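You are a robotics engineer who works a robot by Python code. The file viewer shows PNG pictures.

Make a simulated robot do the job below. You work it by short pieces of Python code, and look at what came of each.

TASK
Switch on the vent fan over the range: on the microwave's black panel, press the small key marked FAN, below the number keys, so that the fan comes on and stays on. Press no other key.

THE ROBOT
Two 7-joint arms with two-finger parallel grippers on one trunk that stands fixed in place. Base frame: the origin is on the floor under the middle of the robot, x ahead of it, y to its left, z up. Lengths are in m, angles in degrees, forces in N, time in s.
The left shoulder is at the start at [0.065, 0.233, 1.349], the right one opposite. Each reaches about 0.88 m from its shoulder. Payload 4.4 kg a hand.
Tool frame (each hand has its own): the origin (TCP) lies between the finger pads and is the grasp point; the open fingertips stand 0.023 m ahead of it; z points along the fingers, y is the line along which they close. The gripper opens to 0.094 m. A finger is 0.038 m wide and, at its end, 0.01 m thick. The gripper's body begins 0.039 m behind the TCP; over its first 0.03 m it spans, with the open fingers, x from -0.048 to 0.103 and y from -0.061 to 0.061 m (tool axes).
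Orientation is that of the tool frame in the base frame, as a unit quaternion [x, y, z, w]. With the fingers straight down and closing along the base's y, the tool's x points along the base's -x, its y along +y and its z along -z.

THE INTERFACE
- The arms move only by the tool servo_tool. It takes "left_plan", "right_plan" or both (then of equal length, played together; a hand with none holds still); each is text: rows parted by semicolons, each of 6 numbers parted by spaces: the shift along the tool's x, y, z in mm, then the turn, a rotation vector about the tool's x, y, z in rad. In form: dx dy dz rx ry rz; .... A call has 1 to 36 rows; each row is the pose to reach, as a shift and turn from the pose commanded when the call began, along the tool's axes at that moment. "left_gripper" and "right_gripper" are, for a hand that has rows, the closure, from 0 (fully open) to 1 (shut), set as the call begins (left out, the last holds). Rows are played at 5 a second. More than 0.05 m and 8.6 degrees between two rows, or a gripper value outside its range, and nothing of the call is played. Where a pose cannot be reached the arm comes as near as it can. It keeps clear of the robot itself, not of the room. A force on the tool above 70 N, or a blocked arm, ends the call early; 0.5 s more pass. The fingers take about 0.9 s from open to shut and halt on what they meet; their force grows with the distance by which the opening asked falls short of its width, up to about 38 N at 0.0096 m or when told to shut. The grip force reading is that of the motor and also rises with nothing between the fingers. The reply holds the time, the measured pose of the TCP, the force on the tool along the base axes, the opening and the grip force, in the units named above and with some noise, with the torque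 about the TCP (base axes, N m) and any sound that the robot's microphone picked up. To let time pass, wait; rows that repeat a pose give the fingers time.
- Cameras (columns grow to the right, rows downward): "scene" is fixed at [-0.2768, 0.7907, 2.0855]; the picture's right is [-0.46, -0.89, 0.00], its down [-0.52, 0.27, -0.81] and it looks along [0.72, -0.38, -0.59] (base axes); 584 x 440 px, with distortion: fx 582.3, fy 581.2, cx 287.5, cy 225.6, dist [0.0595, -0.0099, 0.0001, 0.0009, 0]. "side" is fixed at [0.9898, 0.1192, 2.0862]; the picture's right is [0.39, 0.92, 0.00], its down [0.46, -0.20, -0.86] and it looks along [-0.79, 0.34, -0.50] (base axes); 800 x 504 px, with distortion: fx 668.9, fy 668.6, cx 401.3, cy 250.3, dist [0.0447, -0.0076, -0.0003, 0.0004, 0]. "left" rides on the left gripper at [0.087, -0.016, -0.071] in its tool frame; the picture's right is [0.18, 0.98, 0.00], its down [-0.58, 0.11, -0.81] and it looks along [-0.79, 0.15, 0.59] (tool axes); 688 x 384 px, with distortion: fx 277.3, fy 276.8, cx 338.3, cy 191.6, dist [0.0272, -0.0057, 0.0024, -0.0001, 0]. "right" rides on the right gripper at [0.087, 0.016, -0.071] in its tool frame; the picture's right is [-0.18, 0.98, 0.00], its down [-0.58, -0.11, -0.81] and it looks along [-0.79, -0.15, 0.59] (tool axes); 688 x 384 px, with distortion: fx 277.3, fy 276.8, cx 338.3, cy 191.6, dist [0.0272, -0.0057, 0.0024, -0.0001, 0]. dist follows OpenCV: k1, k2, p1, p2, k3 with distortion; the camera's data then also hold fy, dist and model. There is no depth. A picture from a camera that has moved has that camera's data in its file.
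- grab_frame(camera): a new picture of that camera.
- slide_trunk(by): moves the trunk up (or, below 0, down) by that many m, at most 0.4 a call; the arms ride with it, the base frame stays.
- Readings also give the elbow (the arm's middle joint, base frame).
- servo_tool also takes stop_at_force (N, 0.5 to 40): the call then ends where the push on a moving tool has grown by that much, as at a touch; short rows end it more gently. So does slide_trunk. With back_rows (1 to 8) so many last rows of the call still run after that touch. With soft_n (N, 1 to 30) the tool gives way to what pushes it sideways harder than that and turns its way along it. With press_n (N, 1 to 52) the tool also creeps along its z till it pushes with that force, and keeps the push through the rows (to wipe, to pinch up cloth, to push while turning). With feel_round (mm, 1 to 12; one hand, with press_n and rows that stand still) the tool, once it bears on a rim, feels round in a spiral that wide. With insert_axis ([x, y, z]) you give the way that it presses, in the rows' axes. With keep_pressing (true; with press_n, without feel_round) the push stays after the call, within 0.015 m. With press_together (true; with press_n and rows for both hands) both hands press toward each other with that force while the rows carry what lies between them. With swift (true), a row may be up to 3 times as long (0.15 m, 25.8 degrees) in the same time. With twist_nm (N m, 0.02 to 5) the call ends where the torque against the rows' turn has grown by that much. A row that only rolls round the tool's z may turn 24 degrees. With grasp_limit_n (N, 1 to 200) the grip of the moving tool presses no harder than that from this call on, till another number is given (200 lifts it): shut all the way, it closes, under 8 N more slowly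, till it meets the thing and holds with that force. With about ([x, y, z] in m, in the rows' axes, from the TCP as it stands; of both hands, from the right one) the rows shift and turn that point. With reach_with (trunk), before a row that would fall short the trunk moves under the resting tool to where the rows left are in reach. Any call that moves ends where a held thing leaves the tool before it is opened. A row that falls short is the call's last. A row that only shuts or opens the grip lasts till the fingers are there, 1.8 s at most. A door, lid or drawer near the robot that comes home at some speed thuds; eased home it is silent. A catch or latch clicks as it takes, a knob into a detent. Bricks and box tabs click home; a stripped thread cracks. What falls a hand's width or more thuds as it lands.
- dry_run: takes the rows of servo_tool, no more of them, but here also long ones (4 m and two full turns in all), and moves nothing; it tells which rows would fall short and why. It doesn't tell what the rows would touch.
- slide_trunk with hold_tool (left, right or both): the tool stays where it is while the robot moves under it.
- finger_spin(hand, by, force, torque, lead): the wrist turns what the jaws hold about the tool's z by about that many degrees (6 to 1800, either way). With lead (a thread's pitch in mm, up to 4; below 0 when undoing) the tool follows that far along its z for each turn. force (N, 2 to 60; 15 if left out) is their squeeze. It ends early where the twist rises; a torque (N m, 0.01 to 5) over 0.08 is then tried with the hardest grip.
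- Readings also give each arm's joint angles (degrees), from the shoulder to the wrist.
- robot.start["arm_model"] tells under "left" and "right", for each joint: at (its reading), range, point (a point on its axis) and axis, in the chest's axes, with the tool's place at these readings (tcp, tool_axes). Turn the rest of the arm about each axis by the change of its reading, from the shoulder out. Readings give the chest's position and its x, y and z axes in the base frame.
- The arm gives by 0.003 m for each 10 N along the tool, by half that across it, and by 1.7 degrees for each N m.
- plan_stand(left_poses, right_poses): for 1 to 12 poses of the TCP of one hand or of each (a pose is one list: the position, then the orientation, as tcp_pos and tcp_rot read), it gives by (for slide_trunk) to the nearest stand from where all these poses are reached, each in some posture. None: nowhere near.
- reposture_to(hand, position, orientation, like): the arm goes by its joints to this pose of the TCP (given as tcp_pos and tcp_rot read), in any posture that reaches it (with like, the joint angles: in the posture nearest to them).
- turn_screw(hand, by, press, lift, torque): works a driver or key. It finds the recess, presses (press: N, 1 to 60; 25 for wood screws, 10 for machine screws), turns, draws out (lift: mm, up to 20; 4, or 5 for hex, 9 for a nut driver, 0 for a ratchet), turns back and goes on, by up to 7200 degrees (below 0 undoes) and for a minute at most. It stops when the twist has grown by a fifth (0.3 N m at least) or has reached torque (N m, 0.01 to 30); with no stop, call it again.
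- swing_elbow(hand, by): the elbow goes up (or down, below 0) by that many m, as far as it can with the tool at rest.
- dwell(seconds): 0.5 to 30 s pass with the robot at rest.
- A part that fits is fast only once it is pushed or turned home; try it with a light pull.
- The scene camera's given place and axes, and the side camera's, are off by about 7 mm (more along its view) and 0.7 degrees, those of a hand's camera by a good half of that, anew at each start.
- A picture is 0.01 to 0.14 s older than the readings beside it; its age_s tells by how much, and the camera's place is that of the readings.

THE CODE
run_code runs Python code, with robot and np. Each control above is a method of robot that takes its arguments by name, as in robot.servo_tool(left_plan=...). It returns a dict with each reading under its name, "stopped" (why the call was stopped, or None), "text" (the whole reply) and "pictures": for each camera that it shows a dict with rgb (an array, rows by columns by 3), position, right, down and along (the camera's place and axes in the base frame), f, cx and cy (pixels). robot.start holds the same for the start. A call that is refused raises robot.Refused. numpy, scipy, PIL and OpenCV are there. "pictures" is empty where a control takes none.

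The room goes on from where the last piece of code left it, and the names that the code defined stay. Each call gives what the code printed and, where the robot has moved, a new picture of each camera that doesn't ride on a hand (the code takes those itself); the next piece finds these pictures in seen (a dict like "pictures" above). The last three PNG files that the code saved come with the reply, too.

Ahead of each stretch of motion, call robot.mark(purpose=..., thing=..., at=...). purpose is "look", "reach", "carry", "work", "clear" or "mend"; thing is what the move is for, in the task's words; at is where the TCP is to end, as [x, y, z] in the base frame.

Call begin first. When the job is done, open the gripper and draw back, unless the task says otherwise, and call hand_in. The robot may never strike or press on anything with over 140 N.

Request:
begin()

```text
The code runs in /workdir/runs/start0.
t: 0.0
left_tcp_pos: [0.0735, 0.5253, 1.6316]
left_tcp_rot: [0.0, 1.0, 0.001, 0.0]
left_wrist_force: [-0.8, -0.3, 0.0]
left_ft_torque: [-0.01, 0.0, -0.01]
left_opening: 0.0938
left_grasp_force: 0.2
left_joint angles: [148.9, 29.5, 63.3, 95.7, 24.2, 104.0, 57.0]
left_elbow: [0.2418, 0.2429, 1.6824]
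right_tcp_pos: [0.3121, 0.0578, 1.6539]
right_tcp_rot: [0.0, 1.0, 0.001, 0.001]
right_wrist_force: [-0.5, 0.3, -0.1]
right_ft_torque: [-0.01, -0.01, -0.03]
right_opening: 0.0942
right_grasp_force: 0.1
right_joint angles: [140.2, 37.3, -64.0, 76.9, -38.8, 114.6, -90.3]
right_elbow: [0.291, -0.2478, 1.6492]
trunk travel left (down, up): [-0.319, 0.069]
chest position: [0.0326, 0.0014, 1.3114]
chest axes: [[0.9999, 0.0004, -0.0109], [-0.0004, 1.0, 0.0], [0.0109, 0.0, 0.9999]]
at 0 s; pictures: scene, side
```

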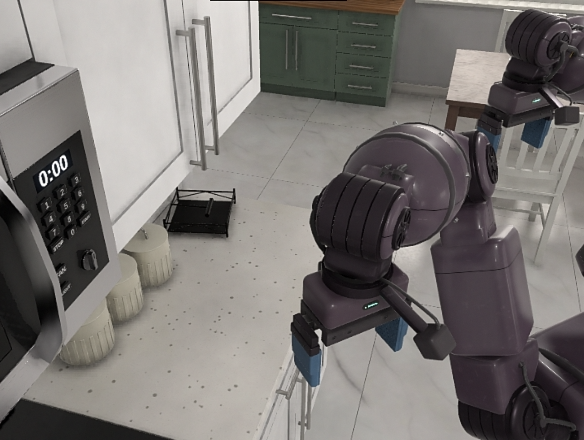

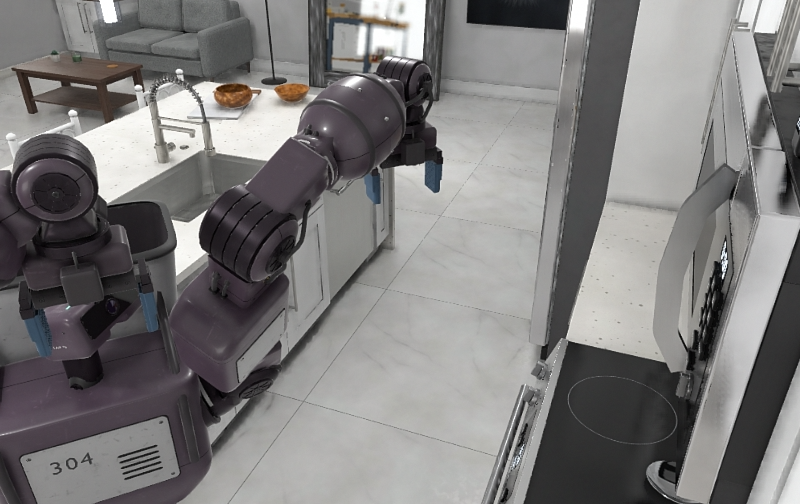

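```python
from PIL import Image
import cv2
print({k:v for k,v in robot.start.items() if k not in('pictures','text')})
P=robot.start['pictures']
for k,v in P.items(): print(k,{a:b for a,b in v.items() if a!='rgb'})
def crop(rgb,box,s,name):
    im=Image.fromarray(rgb).crop(box); im=im.resize((im.width*s,im.height*s),Image.BICUBIC); im.save(name)
crop(P['scene']['rgb'],(10,120,140,320),5,'a.png')
crop(P['side']['rgb'],(640,200,780,440),4,'b.png')
l=robot.grab_frame(camera='left')['pictures']['left']
r=robot.grab_frame(camera='right')['pictures']['right']
Image.fromarray(np.vstack([l['rgb'],r['rgb']])).save('c.png')
```

```text
{'stopped': None, 't': 0.0, 'left_tcp_pos': [0.0735, 0.5253, 1.6316], 'left_tcp_rot': [0.0, 1.0, 0.001, 0.0], 'left_wrist_force': [-0.8, -0.3, 0.0], 'left_ft_torque': [-0.01, 0.0, -0.01], 'left_opening': 0.0938, 'left_grasp_force': 0.2, 'left_joint angles': [148.9, 29.5, 63.3, 95.7, 24.2, 104.0, 57.0], 'left_elbow': [0.2418, 0.2429, 1.6824], 'right_tcp_pos': [0.3121, 0.0578, 1.6539], 'right_tcp_rot': [0.0, 1.0, 0.001, 0.001], 'right_wrist_force': [-0.5, 0.3, -0.1], 'right_ft_torque': [-0.01, -0.01, -0.03], 'right_opening': 0.0942, 'right_grasp_force': 0.1, 'right_joint angles': [140.2, 37.3, -64.0, 76.9, -38.8, 114.6, -90.3], 'right_elbow': [0.291, -0.2478, 1.6492], 'trunk travel left (down, up)': [-0.319, 0.069], 'chest position': [0.0326, 0.0014, 1.3114], 'chest axes': [[0.9999, 0.0004, -0.0109], [-0.0004, 1.0, 0.0], [0.0109, 0.0, 0.9999]], 'arm_model': {'left': {'at': [148.93, 29.49, 63.3, 95.68, 24.16, 103.99, 57.02], 'range': [[-66.0, 170.0], [-23.0, 147.0], [-147.0, 147.0], [2.0, 144.0], [-164.0, 164.0], [-115.0, 115.0], [-172.0, 172.0]], 'point': [[0.02, 0.1708, 0.0], [0.0313, 0.2328, 0.0388], [0.0879, 0.2279, 0.1356], [0.2048, 0.2422, 0.3719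], [0.1605, 0.3333, 0.4263], [0.0358, 0.5246, 0.482], [0.0364, 0.5246, 0.427]], 'axis': [[0.0, -0.9553, -0.2955], [-0.8565, -0.1525, 0.493], [-0.5042, 0.0439, -0.8625], [-0.7158, -0.5799, 0.389], [0.5306, -0.8139, -0.2369], [-0.8389, -0.5442, -0.0094], [-0.0106, -0.0009, 0.9999]], 'slides': [False, False, False, False, False, False, False], 'tcp': [0.0375, 0.5247, 0.32], 'tool_axes': [[-0.9999, 0.0002, -0.0106], [0.0002, 1.0, 0.0009], [0.0106, 0.0009, -0.9999]]}, 'right': {'at': [140.23, 37.26, -64.01, 76.88, -38.81, 114.62, -90.32], 'range': [[-66.0, 170.0], [-23.0, 147.0], [-147.0, 147.0], [2.0, 144.0], [-164.0, 164.0], [-115.0, 115.0], [-172.0, 172.0]], 'point': [[0.02, -0.1708, 0.0], [0.034, -0.2334, 0.0369], [0.1015, -0.2462, 0.1258], [0.2545, -0.2458, 0.3409], [0.2742, -0.1558, 0.4097], [0.2743, 0.0577, 0.508], [0.2749, 0.0578, 0.453]], 'axis': [[0.0, -0.9553, 0.2955], [0.7686, -0.1891, -0.6112], [0.6009, -0.1146, 0.7911], [-0.7871, -0.2574, 0.5606], [0.0007, 0.9084, 0.418], [-0.9999, 0.0059, -0.0111], [0.0111, 0.0015, -0.9999]], 'slides': [False, False, False, False, False, False, False], 'tcp': [0.2761, 0.0579, 0.346], 'tool_axes': [[-0.9999, 0.0003, -0.0111], [0.0003, 1.0, 0.0015], [0.0111, 0.0015, -0.9999]]}}}
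scene {'position': array([-0.2768,  0.7907,  2.0855]), 'right': array([-0.4649, -0.8854,  0.    ]), 'down': array([-0.5187,  0.2723, -0.8104]), 'along': array([ 0.7175, -0.3768, -0.5858]), 'f': 582.3, 'cx': 287.5, 'cy': 225.6, 'fy': 581.2, 'dist': array([ 0.0595, -0.0099,  0.0001,  0.0009,  0.    ]), 'model': 'radial', 'age_s': 0.089}
right {'position': array([0.2261, 0.0744, 1.7243]), 'right': array([1.846e-01, 9.828e-01, 4.000e-04]), 'down': array([ 0.581 , -0.1095,  0.8066]), 'along': array([ 0.7927, -0.1487, -0.5913]), 'f': 277.3, 'cx': 338.3, 'cy': 191.6, 'fy': 276.8, 'dist': array([ 0.0272, -0.0057,  0.0024, -0.0001,  0.    ]), 'model': 'radial', 'age_s': 0.029}
left {'position': array([-0.0127,  0.5072,  1.703 ]), 'right': array([-0.1848,  0.9828,  0.0022]), 'down': array([0.5801, 0.1073, 0.8075]), 'along': array([ 0.7933,  0.1505, -0.5899]), 'f': 277.3, 'cx': 338.3, 'cy': 191.6, 'fy': 276.8, 'dist': array([ 0.0272, -0.0057,  0.0024, -0.0001,  0.    ]), 'model': 'radial', 'age_s': 0.029}
side {'position': array([0.9898, 0.1192, 2.0862]), 'right': array([0.3942, 0.919 , 0.    ]), 'down': array([ 0.4619, -0.1981, -0.8645]), 'along': array([-0.7945,  0.3408, -0.5026]), 'f': 668.9, 'cx': 401.3, 'cy': 250.3, 'fy': 668.6, 'dist': array([ 0.0447, -0.0076, -0.0003,  0.0004,  0.    ]), 'model': 'radial', 'age_s': 0.084}
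at 0 s; pictures: a.png, b.png, c.png
```

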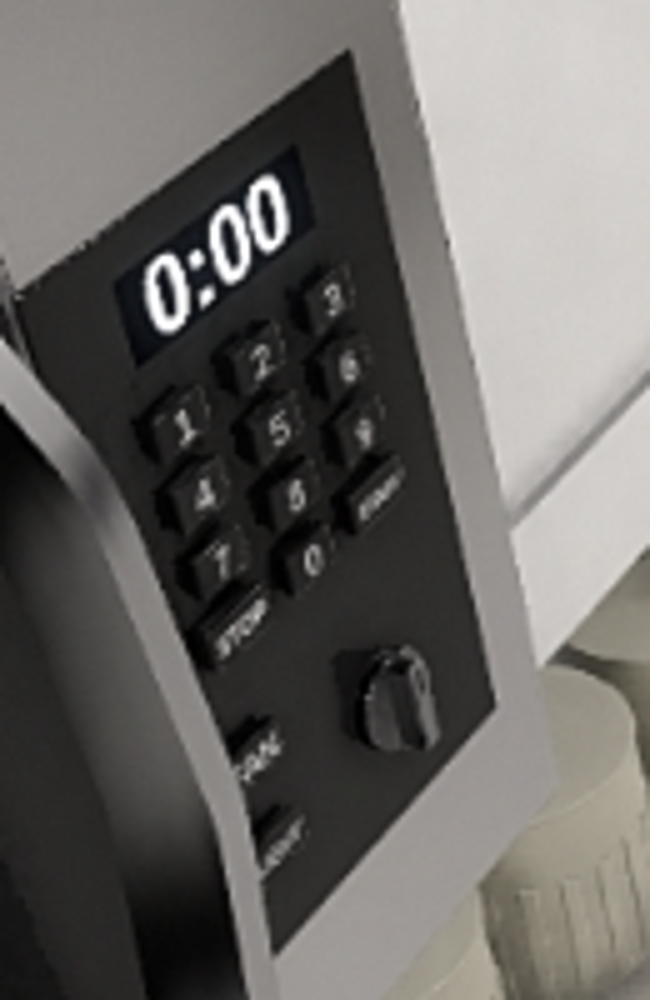

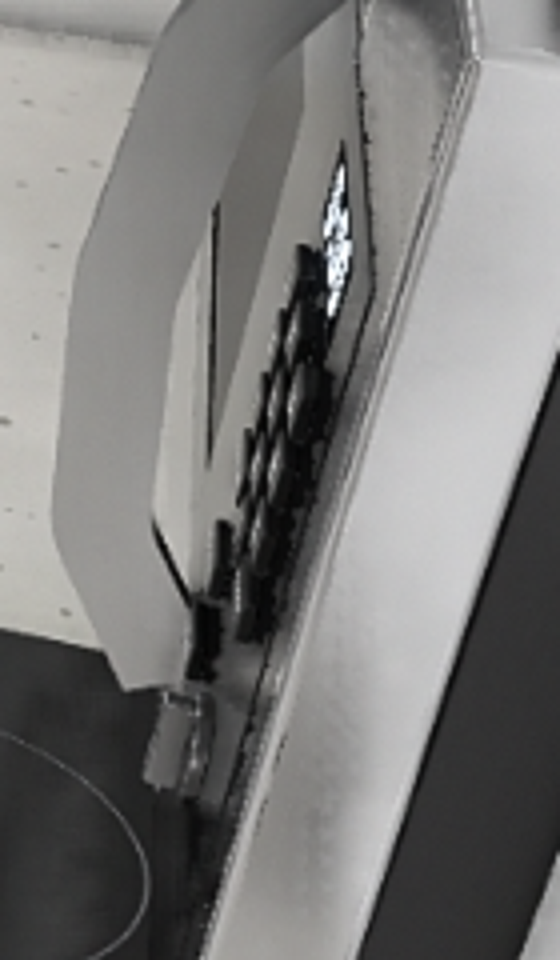

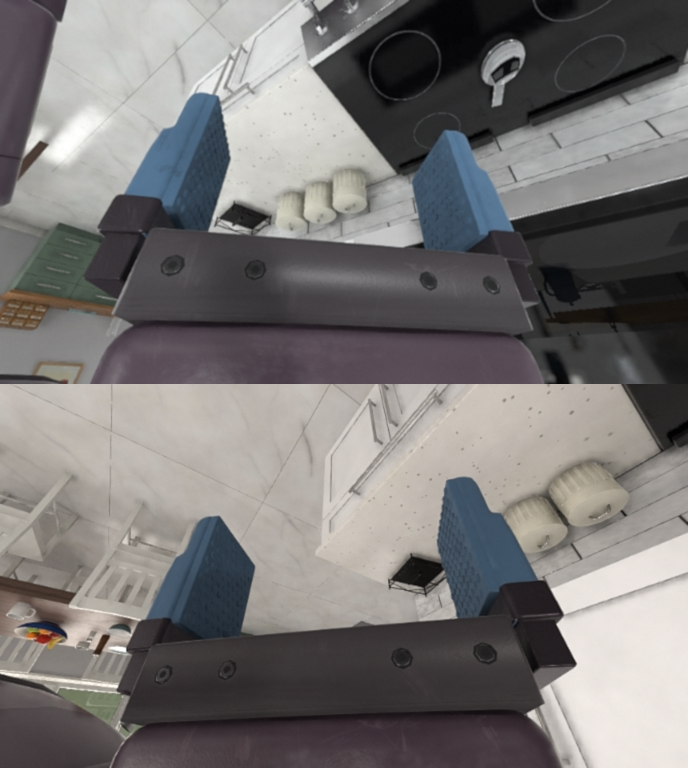

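```python
def K(c): return np.array([[c['f'],0,c['cx']],[0,c.get('fy',c['f']),c['cy']],[0,0,1]])
def Rm(c): return np.array([c['right'],c['down'],c['along']])
def ray(c,uv):
    p=cv2.undistortPoints(np.array([[uv]],float),K(c),np.array(c['dist']))[0,0]
    d=Rm(c).T@np.array([p[0],p[1],1]); return np.array(c['position']),d/np.linalg.norm(d)
def proj(c,X):
    q=Rm(c)@(np.array(X,float)-c['position'])
    return cv2.projectPoints(q.reshape(1,3),np.zeros(3),np.zeros(3),K(c),np.array(c['dist']))[0].ravel()
def tri(obs):
    A=np.zeros((3,3));b=np.zeros(3);rs=[ray(c,uv) for c,uv in obs]
    for o,d in rs:
        M=np.eye(3)-np.outer(d,d);A+=M;b+=M@o
    X=np.linalg.solve(A,b)
    return X.round(4),[round(float(np.linalg.norm(np.cross(X-o,d))),4) for o,d in rs]
sc,sd=P['scene'],P['side']
a=lambda x,y:(10+x/5-.5,120+y/5-.5)
b=lambda x,y:(640+x/4-.5,200+y/4-.5)
print('knob',tri([(sc,a(415,700)),(sd,b(160,740))]))
print('panel top right',tri([(sc,a(350,50)),(sd,b(375,290))]))
print('display',tri([(sc,a(215,255)),(sd,b(337,240))]))
print('fan?',tri([(sc,a(258,760)),(sd,b(215,560))]),tri([(sc,a(258,760)),(sd,b(195,640))]))
print('light?',tri([(sc,a(280,845)),(sd,b(195,640))]))
print('top right corner',tri([(sc,(78,68)),(sd,b(475,60))]))
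crop(sd['rgb'],(540,0,800,504),2,'a.png')
crop(sc['rgb'],(0,0,300,440),2,'b.png')
def onz(c,uv,z):
    o,d=ray(c,uv);return (o+d*(z-o[2])/d[2]).round(4)
print(onz(sc,(294,345),.92),onz(sc,(257,435),.92))
print(onz(sd,(607,203),.92),onz(sd,(567,338),.92),onz(sd,(523,500),.92))
```

```text
knob (array([0.5123, 0.7255, 1.4897]), [0.0039, 0.0039])
panel top right (array([0.5577, 0.698 , 1.6951]), [0.0003, 0.0003])
display (array([0.5021, 0.751 , 1.6682]), [0.0005, 0.0005])
fan? (array([0.4708, 0.7775, 1.5175]), [0.0014, 0.0014]) (array([0.4854, 0.7706, 1.4996]), [0.0099, 0.0099])
light? (array([0.4715, 0.778 , 1.4831]), [0.0018, 0.0018])
top right corner (array([0.579 , 0.6791, 1.7784]), [0.0016, 0.0016])
[0.6627 0.2779 0.92  ] [0.4636 0.4801 0.92  ]
[-0.875   1.7983  0.92  ] [-0.2166  1.1454  0.92  ] [0.2077 0.733  0.92  ]
at 0 s; pictures: a.png, b.png
```

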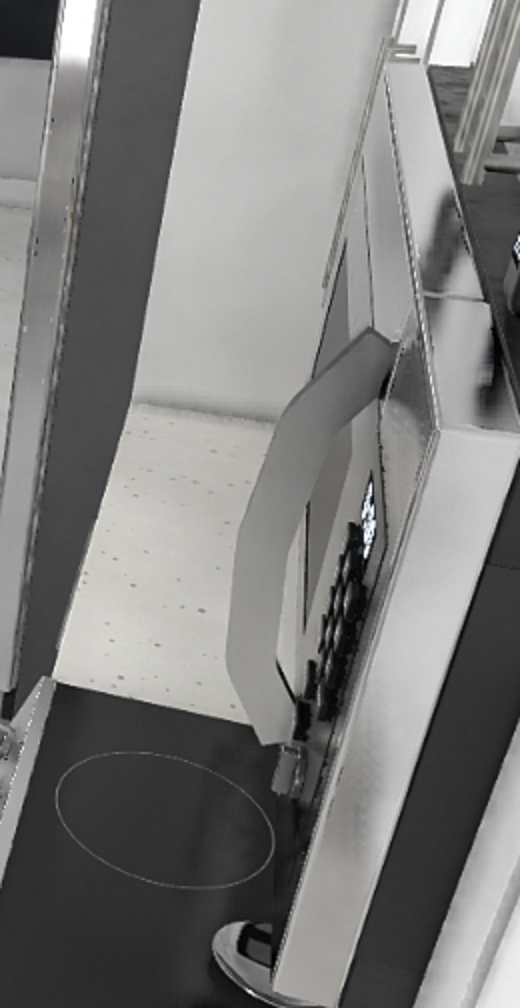

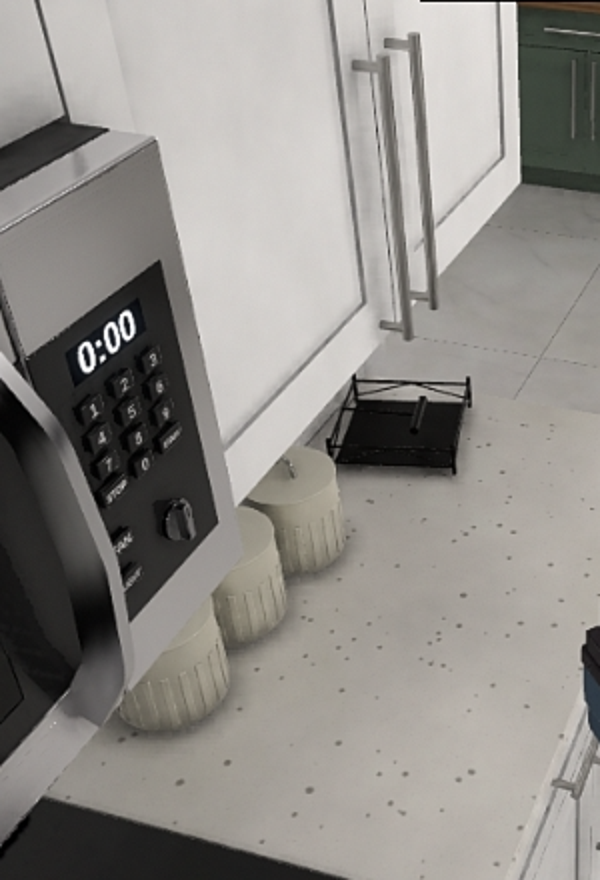

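```python
from scipy.spatial.transform import Rotation as Rot
n=np.array([1,1,0])/2**.5; rt=np.array([1,-1,0])/2**.5; up=np.array([0,0,1.])
F=np.array([0.4708,0.7775,1.5175])
loc=lambda X:(np.array([rt,up,-n])@(np.array(X)-F)).round(4)
for X in ([0.5123, 0.7255, 1.4897],[0.5577, 0.698 , 1.6951],[0.5021, 0.751 , 1.6682],[0.579 , 0.6791, 1.7784]): print(loc(X))
def onplane(c,uv,p,nn):
    o,d=ray(c,uv);return o+d*((p-o)@nn)/(d@nn)
# top edge of microwave
A1=onz(sd,(540+440/2,430/2),1.7784);A2=onz(sd,(540+386/2,66/2),1.7784);print(A1,A2,np.degrees(np.arctan2(*(A2-A1)[1::-1])))
seam=onz(sd,(540+420/2,296/2),1.7784);print('seam',loc(seam))
for off in (-.045,-.06,-.075):
  print(off,[loc(onplane(sd,(540+x/2,y/2),F+rt*off,rt)) for x,y in [(372,330),(292,400),(242,530),(226,665),(262,742),(276,660),(282,550),(325,440),(392,370)]])
for x,y in [(20,295),(350,50),(497,705),(277,950),(240,635),(312,562),(380,497),(258,760),(282,845),(185,428),(335,298)]:
    print((x,y),loc(onplane(sc,a(x,y),F,n)),loc(onplane(sc,a(x,y),F+n*.006,n)))
crop(l['rgb'],(90,70,560,300),3,'a.png')
crop(sc['rgb'],(270,260,470,400),5,'b.png')
crop(sd['rgb'],(340,120,470,220),6,'c.png')
```

```text
[ 0.0661 -0.0278  0.0074]
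[ 0.1177  0.1776 -0.0052]
[ 0.0409  0.1507 -0.0034]
[ 0.1461  0.2609 -0.0069]
[0.5796 0.6827 1.7784] [-0.0321  1.2818  1.7784] 135.59621800787195
seam [-0.0479  0.2609 -0.0081]
-0.045 [array([-0.045 ,  0.2366,  0.0129]), array([-0.045,  0.182,  0.048]), array([-0.045 ,  0.0796,  0.0598]), array([-0.045 , -0.0347,  0.05  ]), array([-0.045 , -0.0962,  0.0138]), array([-0.045 , -0.0212,  0.0183]), array([-0.045 ,  0.0697,  0.032 ]), array([-0.045 ,  0.1573,  0.023 ]), array([-0.045 ,  0.2121, -0.004 ])]
-0.06 [array([-0.06  ,  0.2309,  0.0115]), array([-0.06  ,  0.1754,  0.0472]), array([-0.06  ,  0.0712,  0.0591]), array([-0.06  , -0.045 ,  0.0491]), array([-0.06  , -0.1076,  0.0123]), array([-0.06  , -0.0312,  0.017 ]), array([-0.06  ,  0.0612,  0.0308]), array([-0.06  ,  0.1503,  0.0217]), array([-0.06  ,  0.206 , -0.0058])]
-0.075 [array([-0.075 ,  0.2252,  0.01  ]), array([-0.075 ,  0.1688,  0.0463]), array([-0.075 ,  0.0629,  0.0584]), array([-0.075 , -0.0553,  0.0483]), array([-0.075 , -0.119 ,  0.0109]), array([-0.075 , -0.0413,  0.0156]), array([-0.075 ,  0.0526,  0.0297]), array([-0.075 ,  0.1432,  0.0204]), array([-0.075 ,  0.1999, -0.0075])]
(20, 295) [-0.0326  0.1811 -0.    ] [-0.0268  0.1766 -0.006 ]
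(350, 50) [ 0.1114  0.1811 -0.    ] [ 0.1189  0.1767 -0.006 ]
(497, 705) [ 0.1084 -0.063  -0.    ] [ 0.1158 -0.0703 -0.006 ]
(277, 950) [-0.0159 -0.0626 -0.    ] [-0.0098 -0.0698 -0.006 ]
(240, 635) [ 0.0056  0.0437 -0.    ] [ 0.0119  0.0377 -0.006 ]
(312, 562) [ 0.0414  0.0449 -0.    ] [ 0.0481  0.0388 -0.006 ]
(380, 497) [ 0.0771  0.0447 -0.    ] [ 0.0842  0.0387 -0.006 ]
(258, 760) [-0.0015  0.0019 -0.    ] [ 0.0047 -0.0047 -0.006 ]
(282, 845) [-0.0019 -0.0315 -0.    ] [ 0.0043 -0.0385 -0.006 ]
(185, 428) [0.0078 0.1148 0.    ] [ 0.0141  0.1096 -0.006 ]
(335, 298) [0.0793 0.1155 0.    ] [ 0.0864  0.1103 -0.006 ]
at 0 s; pictures: a.png, b.png, c.png
```

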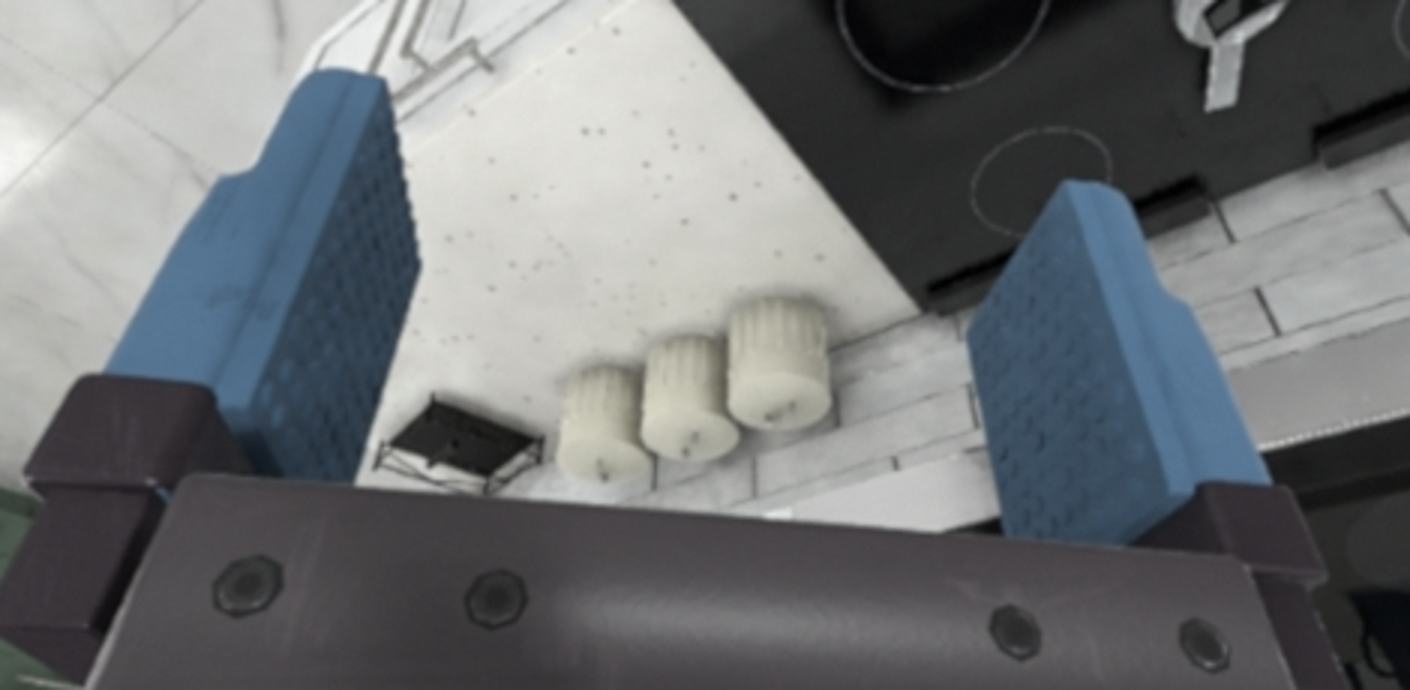

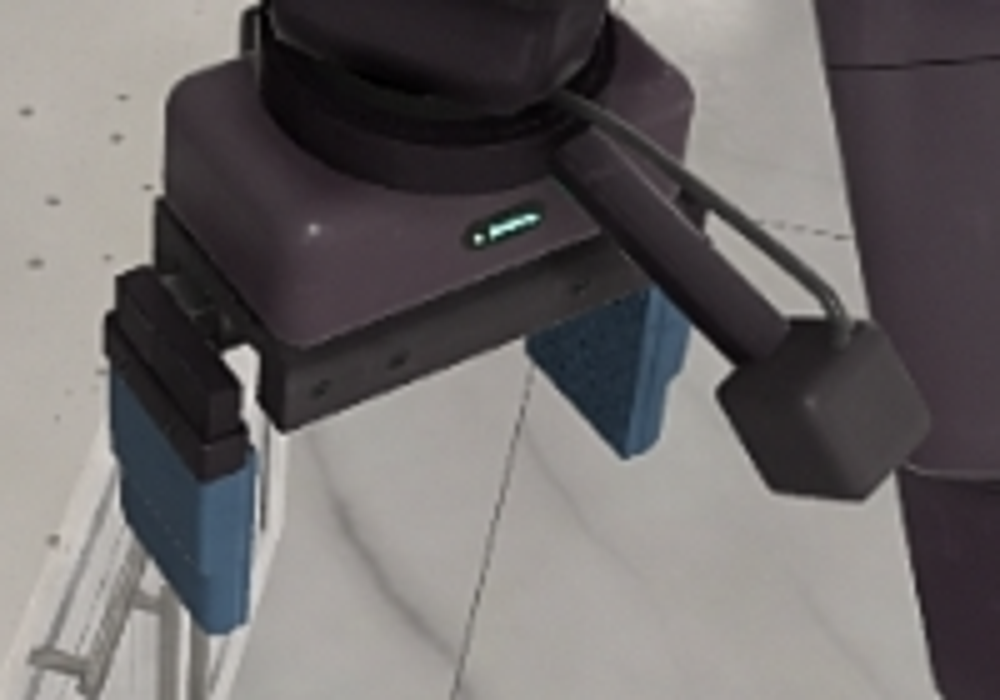

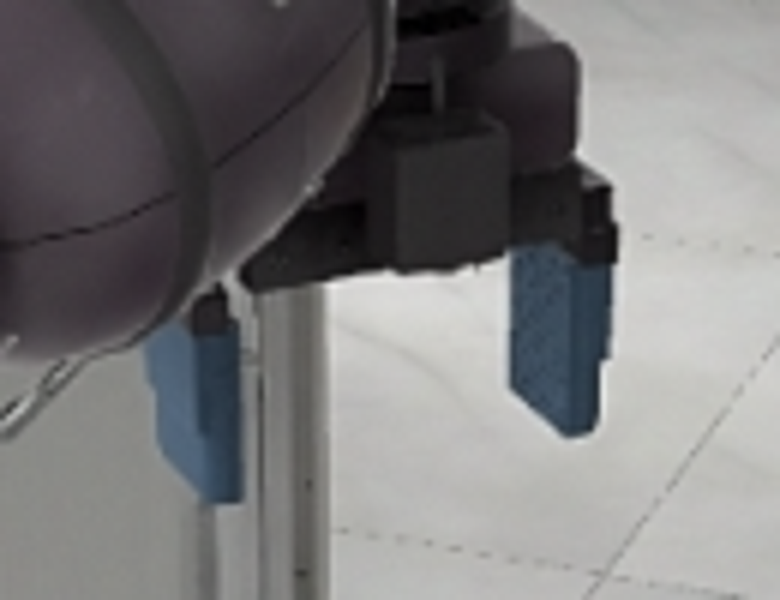

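```python
def frame(yaw):
    h=np.radians(45.3+yaw); z=np.array([np.cos(h),np.sin(h),0]); x=np.array([np.sin(h),-np.cos(h),0]); return Rot.from_matrix(np.array([x,np.cross(z,x),z]).T)
def rows(p0,R0,poses):
    return '; '.join(' '.join('%.4f'%v for v in list(R0.inv().apply(np.array(p)-p0)*1000)+list((R0.inv()*R).as_rotvec())) for p,R in poses)
def line(p0,R0,p1,R1,N,ease=True):
    rv=(R0.inv()*R1).as_rotvec();o=[]
    for i in range(1,N+1):
        s=i/N
        if ease: s=s*s*(3-2*s)
        o.append((p0+(p1-p0)*s,R0*Rot.from_rotvec(rv*s)))
    return o
p0=np.array(robot.start['left_tcp_pos']);R0=Rot.from_quat(robot.start['left_tcp_rot'])
RA=frame(10); edge=np.array([.019,0,.023])
pc=F+rt*.006-RA.apply(edge)
p1=pc-n*.075
print(pc,p1)
plan=rows(p0,R0,line(p0,R0,p1,RA,28))
print(robot.dry_run(left_plan=plan)['text'])
print(robot.dry_run(left_plan=rows(p0,R0,line(p0,R0,p1,RA,28)+line(p1,RA,pc+n*.01,RA,4)))['text'])
print(robot.plan_stand(left_poses=[list(p1)+list(RA.as_quat()),list(pc+n*.01)+list(RA.as_quat())])['text'])
```

```text
[0.44632847 0.76516436 1.5175    ] [0.39329547 0.71213135 1.5175    ]
every row is in reach
every row is in reach
by: 0.0
at 0 s; pictures: scene, side
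```

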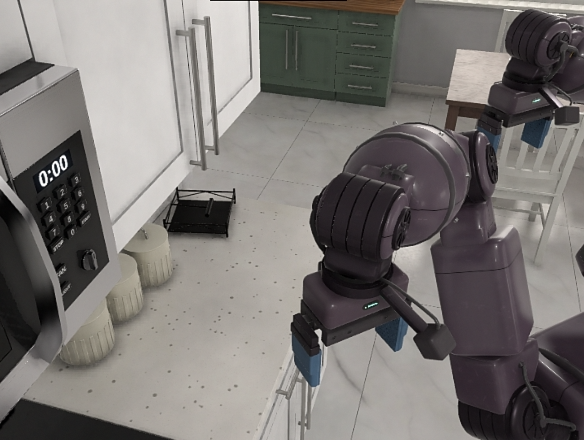

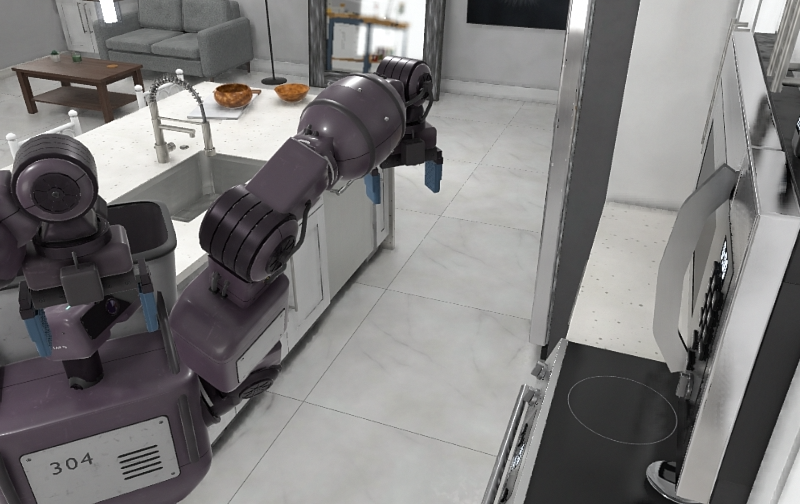

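```python
robot.mark(purpose='reach',thing='FAN key on the microwave panel',at=[float(v) for v in p1])
r1=robot.servo_tool(left_plan=plan,left_gripper=1.0)
print(r1['text'])
l1=robot.grab_frame(camera='left')['pictures']['left']
crop(l1['rgb'],(0,0,688,384),2,'a.png')
print(proj(l1,F))
```

```text
t: 6.0
left_tcp_pos: [0.3943, 0.7102, 1.5176]
left_tcp_rot: [0.676, -0.211, 0.211, -0.674]
left_wrist_force: [0.4, -0.2, -0.4]
left_ft_torque: [0.02, -0.05, 0.0]
left_opening: 0.0
left_grasp_force: 29.5
left_joint angles: [135.0, 26.4, 109.1, 113.5, 156.3, 47.8, 154.1]
left_elbow: [0.3385, 0.2442, 1.6083]
right_tcp_pos: [0.3125, 0.0577, 1.6537]
right_tcp_rot: [0.0, 1.0, 0.001, 0.001]
right_wrist_force: [0.9, 0.2, 0.6]
right_ft_torque: [0.0, 0.02, 0.03]
right_opening: 0.0942
right_grasp_force: 0.0
right_joint angles: [140.2, 37.2, -64.0, 76.9, -38.8, 114.6, -90.3]
right_elbow: [0.291, -0.2478, 1.6492]
left joints allow a turn about the tool's z of: [360.0, -40.0]
trunk travel left (down, up): [-0.319, 0.069]
chest position: [0.033, 0.0013, 1.3114]
chest axes: [[0.9999, 0.0, -0.0112], [0.0, 1.0, 0.0001], [0.0112, -0.0001, 0.9999]]
[344.30254583  11.7101022 ]
at 6 s; pictures: scene, side, a.png
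```

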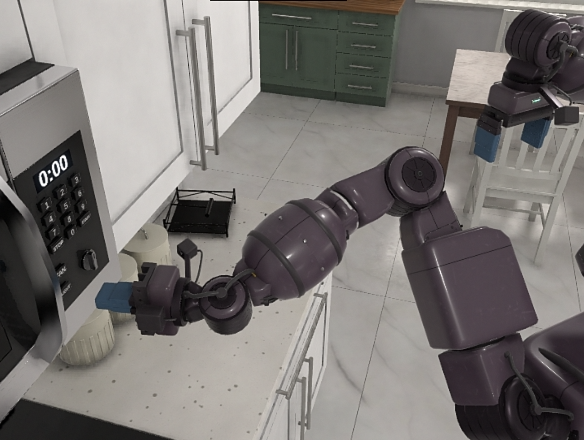

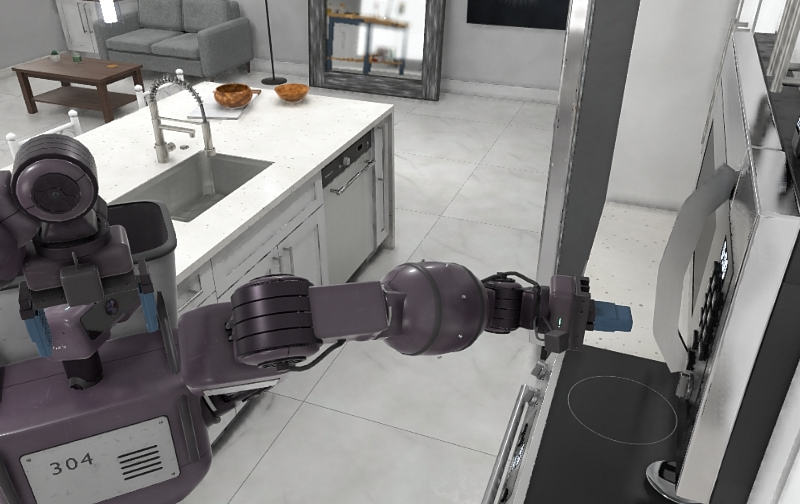

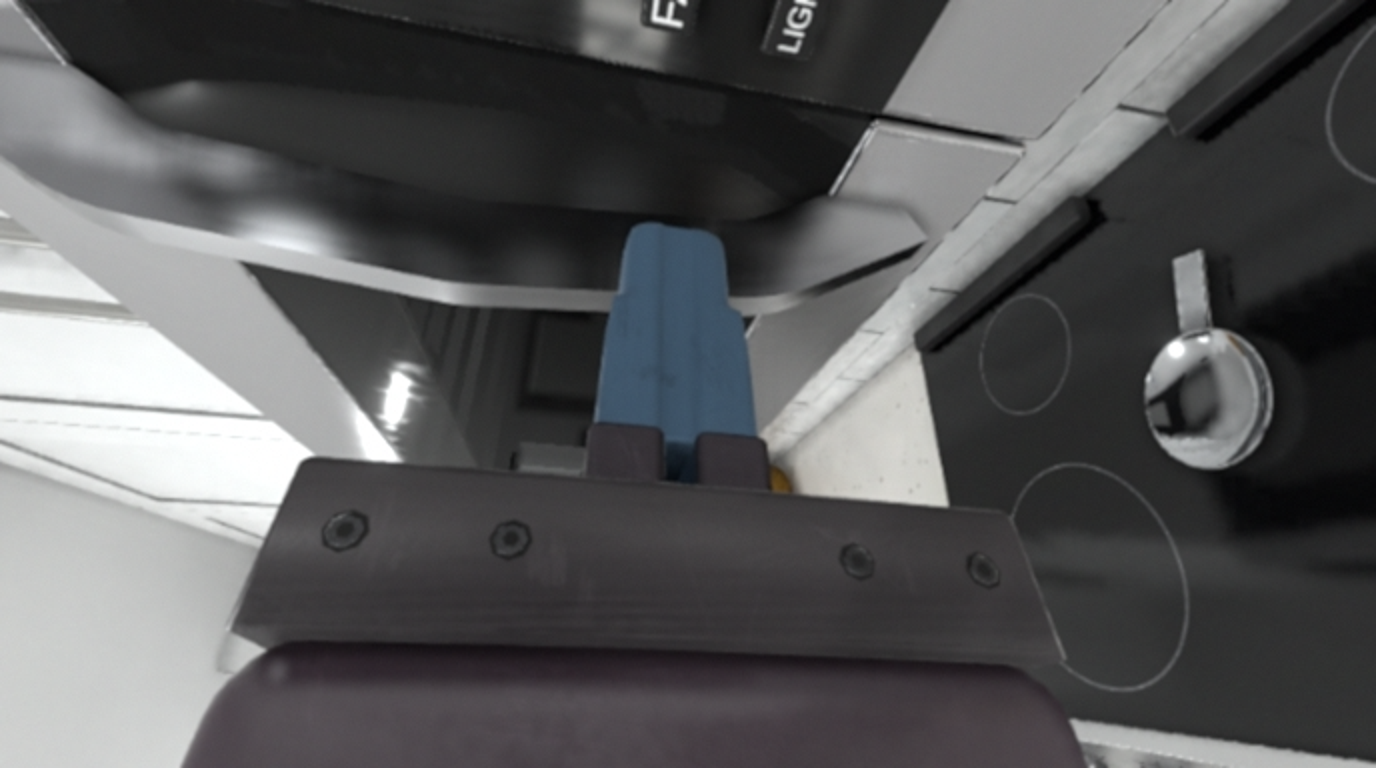

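```python
from PIL import ImageDraw
def pose(r): return np.array(r['left_tcp_pos']),Rot.from_quat(r['left_tcp_rot'])
g=robot.grab_frame(camera='left'); l1=g['pictures']['left']; print(g['text'])
pp,RR=pose(g if 'left_tcp_pos' in g else r1)
tips=[pp+RR.apply([x,y,.023]) for x in(-.019,.019) for y in(-.01,.01)]
def ov(c,box,s,pts,name):
    im=Image.fromarray(c['rgb']).crop(box); im=im.resize((im.width*s,im.height*s),Image.BICUBIC); d=ImageDraw.Draw(im)
    for X in pts:
        u,v=(proj(c,X)+.5-np.array(box[:2]))*s; d.ellipse((u-3,v-3,u+3,v+3),outline='red'); print(name,round(u),round(v))
    im.save(name)
sc1,sd1=seen['scene'],seen['side']
ov(sc1,(40,230,160,330),8,tips+[F],'a.png')
ov(sd1,(580,280,730,410),7,tips+[F],'b.png')
ov(l1,(270,0,450,150),6,tips+[F],'c.png')
```

```text
taken
a.png 475 488
a.png 496 571
a.png 556 348
a.png 575 430
a.png 180 339
b.png 382 203
b.png 365 282
b.png 401 311
b.png 383 392
b.png 804 417
c.png 244 995
c.png 475 1023
c.png 302 622
c.png 593 667
c.png 449 73
at 6 s; pictures: a.png, b.png, c.png
```

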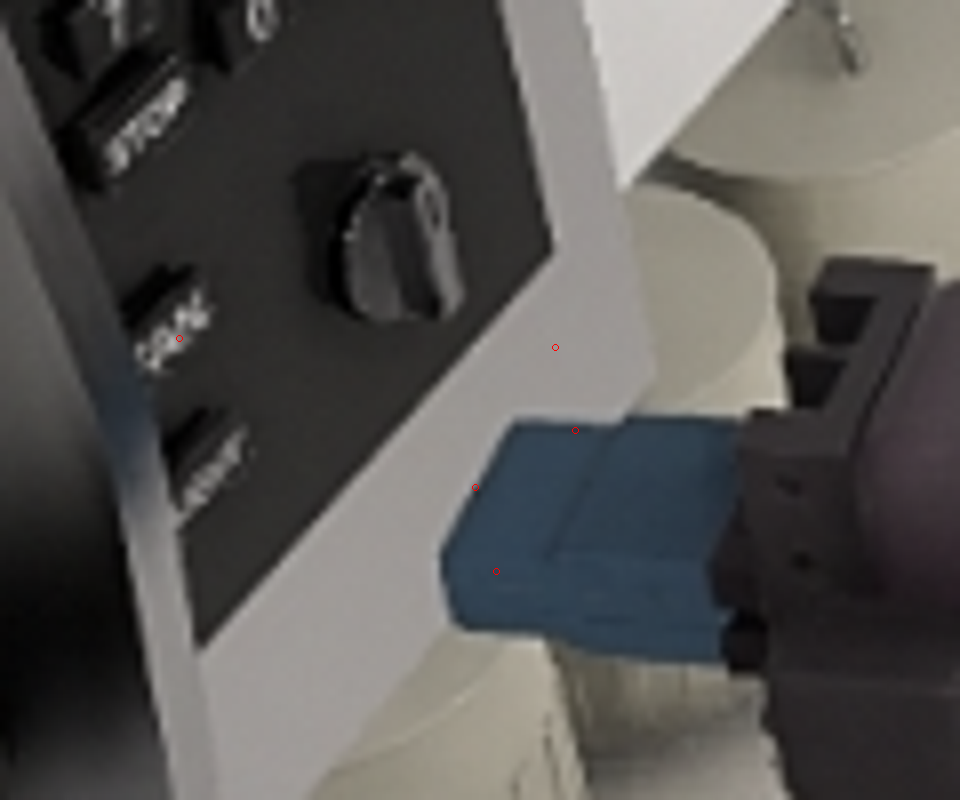

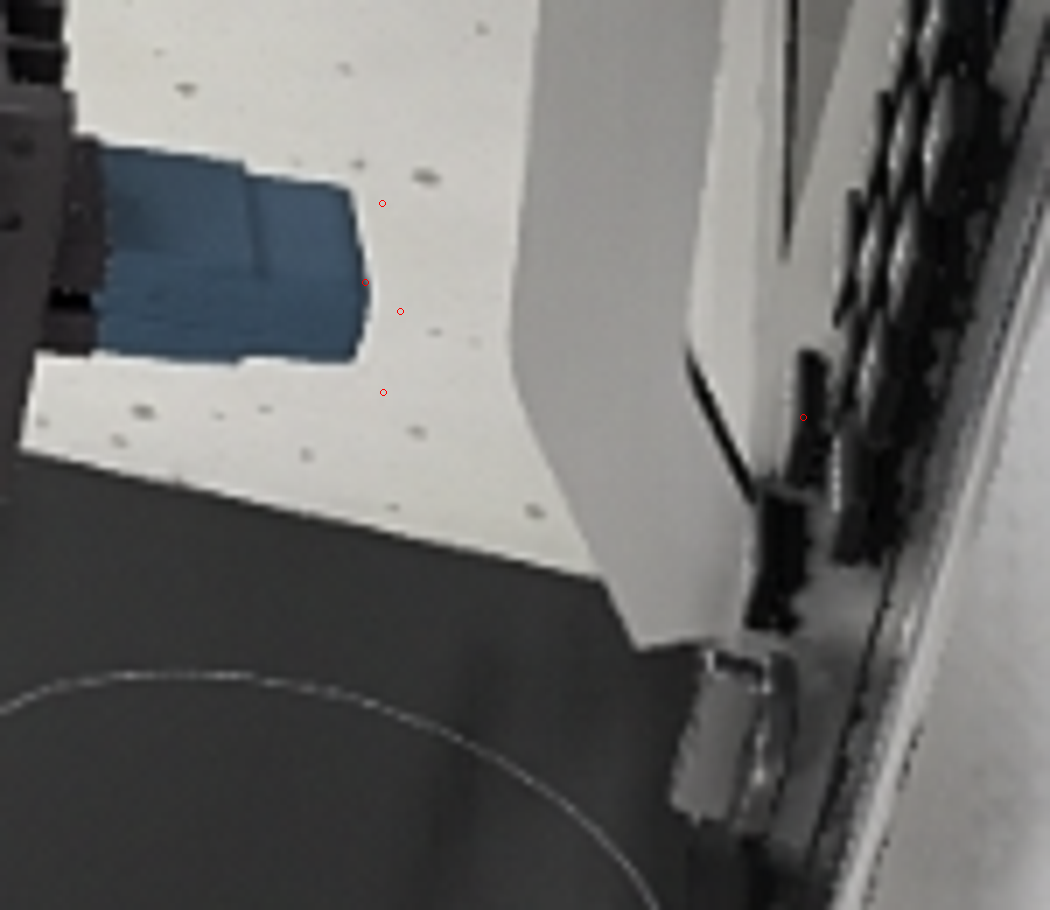

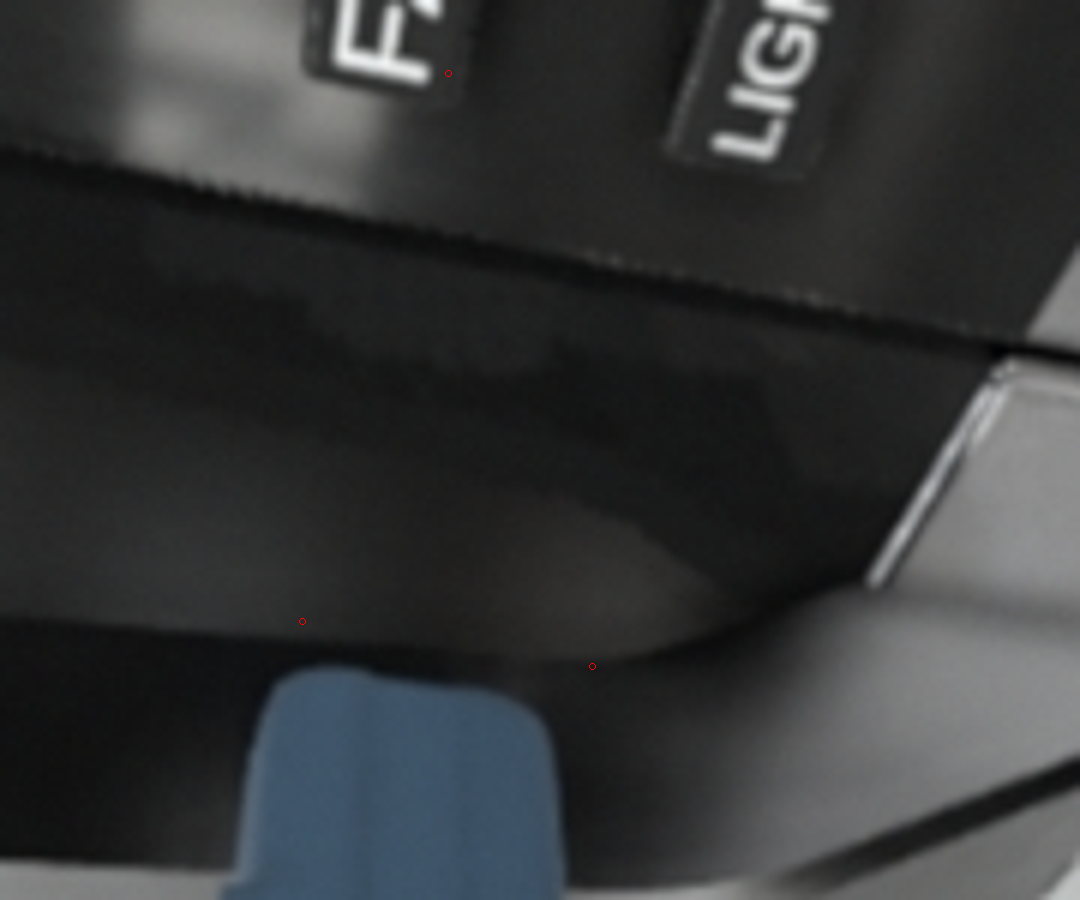

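```python
fs=np.array([40+173/8-.5+5,230+333/8-.5-7.8]); fd=np.array([580+797/7-.5+4.3,280+420/7-.5+3.5])
F2,e=tri([(sc1,fs),(sd1,fd)]);print(F2,e,loc(F2))
def fixhand(c,r):
    p,R=pose(r); E=p+R.apply([.0185,0,.0225]); o,d=ray(c,(270+410/6-.5,680/6-.5))
    sh=(E-o)-d*((E-o)@d); c2=dict(c);c2['position']=o+sh; return c2,sh
l1c,sh=fixhand(l1,r1);print(sh)
print(proj(l1c,F2),proj(l1,F2))
c_=lambda x,y:(270+x/6-.5,y/6-.5)
for cam in (l1,l1c):
  print([loc(onplane(cam,c_(x,y),F2,n)) for x,y in [(305,75),(460,105),(670,158),(805,182)]])
```

```text
[0.4832 0.769  1.522 ] [0.0008, 0.0008] [ 0.0148  0.0045 -0.0028]
[ 0.00198057 -0.00017216 -0.00231801]
[336.35713231 -19.55191289] [341.52120899 -23.36988725]
[array([-0.0045,  0.0128, -0.0028]), array([-0.0043, -0.0019, -0.0028]), array([-0.0052, -0.0229, -0.0028]), array([-0.0049, -0.0365, -0.0028])]
[array([-0.0021,  0.0105, -0.0028]), array([-0.002 , -0.0041, -0.0028]), array([-0.0029, -0.0249, -0.0028]), array([-0.0026, -0.0384, -0.0028])]
at 6 s; pictures: none, as the robot has not moved
```

```python
F3=F+rt*.013+up*.004+n*.003
pc=F3+rt*.003-RA.apply(edge)
p2=pc-n*.02
robot.mark(purpose='reach',thing='FAN key on the microwave panel',at=[float(v) for v in p2])
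pm,Rmeas=pose(r1)
r2=robot.servo_tool(left_plan=rows(p1,RA,line(p1,RA,p2,RA,6)))
print(p2);print(r2['text'])
l2=robot.grab_frame(camera='left')['pictures']['left']
l2c,sh=fixhand(l2,r2)
crop(l2['rgb'],(0,0,688,384),2,'a.png')
pp,RR=pose(r2)
ov(l2c,(220,0,480,170),5,[F3,pp+RR.apply(edge),pp+RR.apply(edge)+n*.02],'b.png')
```

```text
[0.44137873 0.74607247 1.5215    ]
t: 7.5
left_tcp_pos: [0.4414, 0.7456, 1.5182]
left_tcp_rot: [0.676, -0.21, 0.21, -0.674]
left_wrist_force: [0.0, 0.2, 0.5]
left_ft_torque: [-0.06, -0.01, -0.01]
left_opening: 0.0
left_grasp_force: 29.7
left_joint angles: [131.3, 29.9, 111.8, 102.3, 157.4, 41.2, 156.2]
left_elbow: [0.3513, 0.2725, 1.5921]
right_tcp_pos: [0.3121, 0.0578, 1.6539]
right_tcp_rot: [0.0, 1.0, 0.001, 0.001]
right_wrist_force: [0.8, 0.5, 0.0]
right_ft_torque: [-0.02, -0.04, 0.03]
right_opening: 0.0942
right_grasp_force: 0.1
right_joint angles: [140.2, 37.2, -64.0, 76.9, -38.8, 114.6, -90.3]
right_elbow: [0.291, -0.2478, 1.6492]
left joints allow a turn about the tool's z of: [360.0, -30.0]
trunk travel left (down, up): [-0.319, 0.069]
chest position: [0.0326, 0.0014, 1.3114]
chest axes: [[0.9999, 0.0, -0.0109], [0.0, 1.0, 0.0], [0.0109, 0.0, 0.9999]]
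b.png 557 404
b.png 593 558
b.png 600 383
at 8 s; pictures: scene, side, a.png, b.png
```

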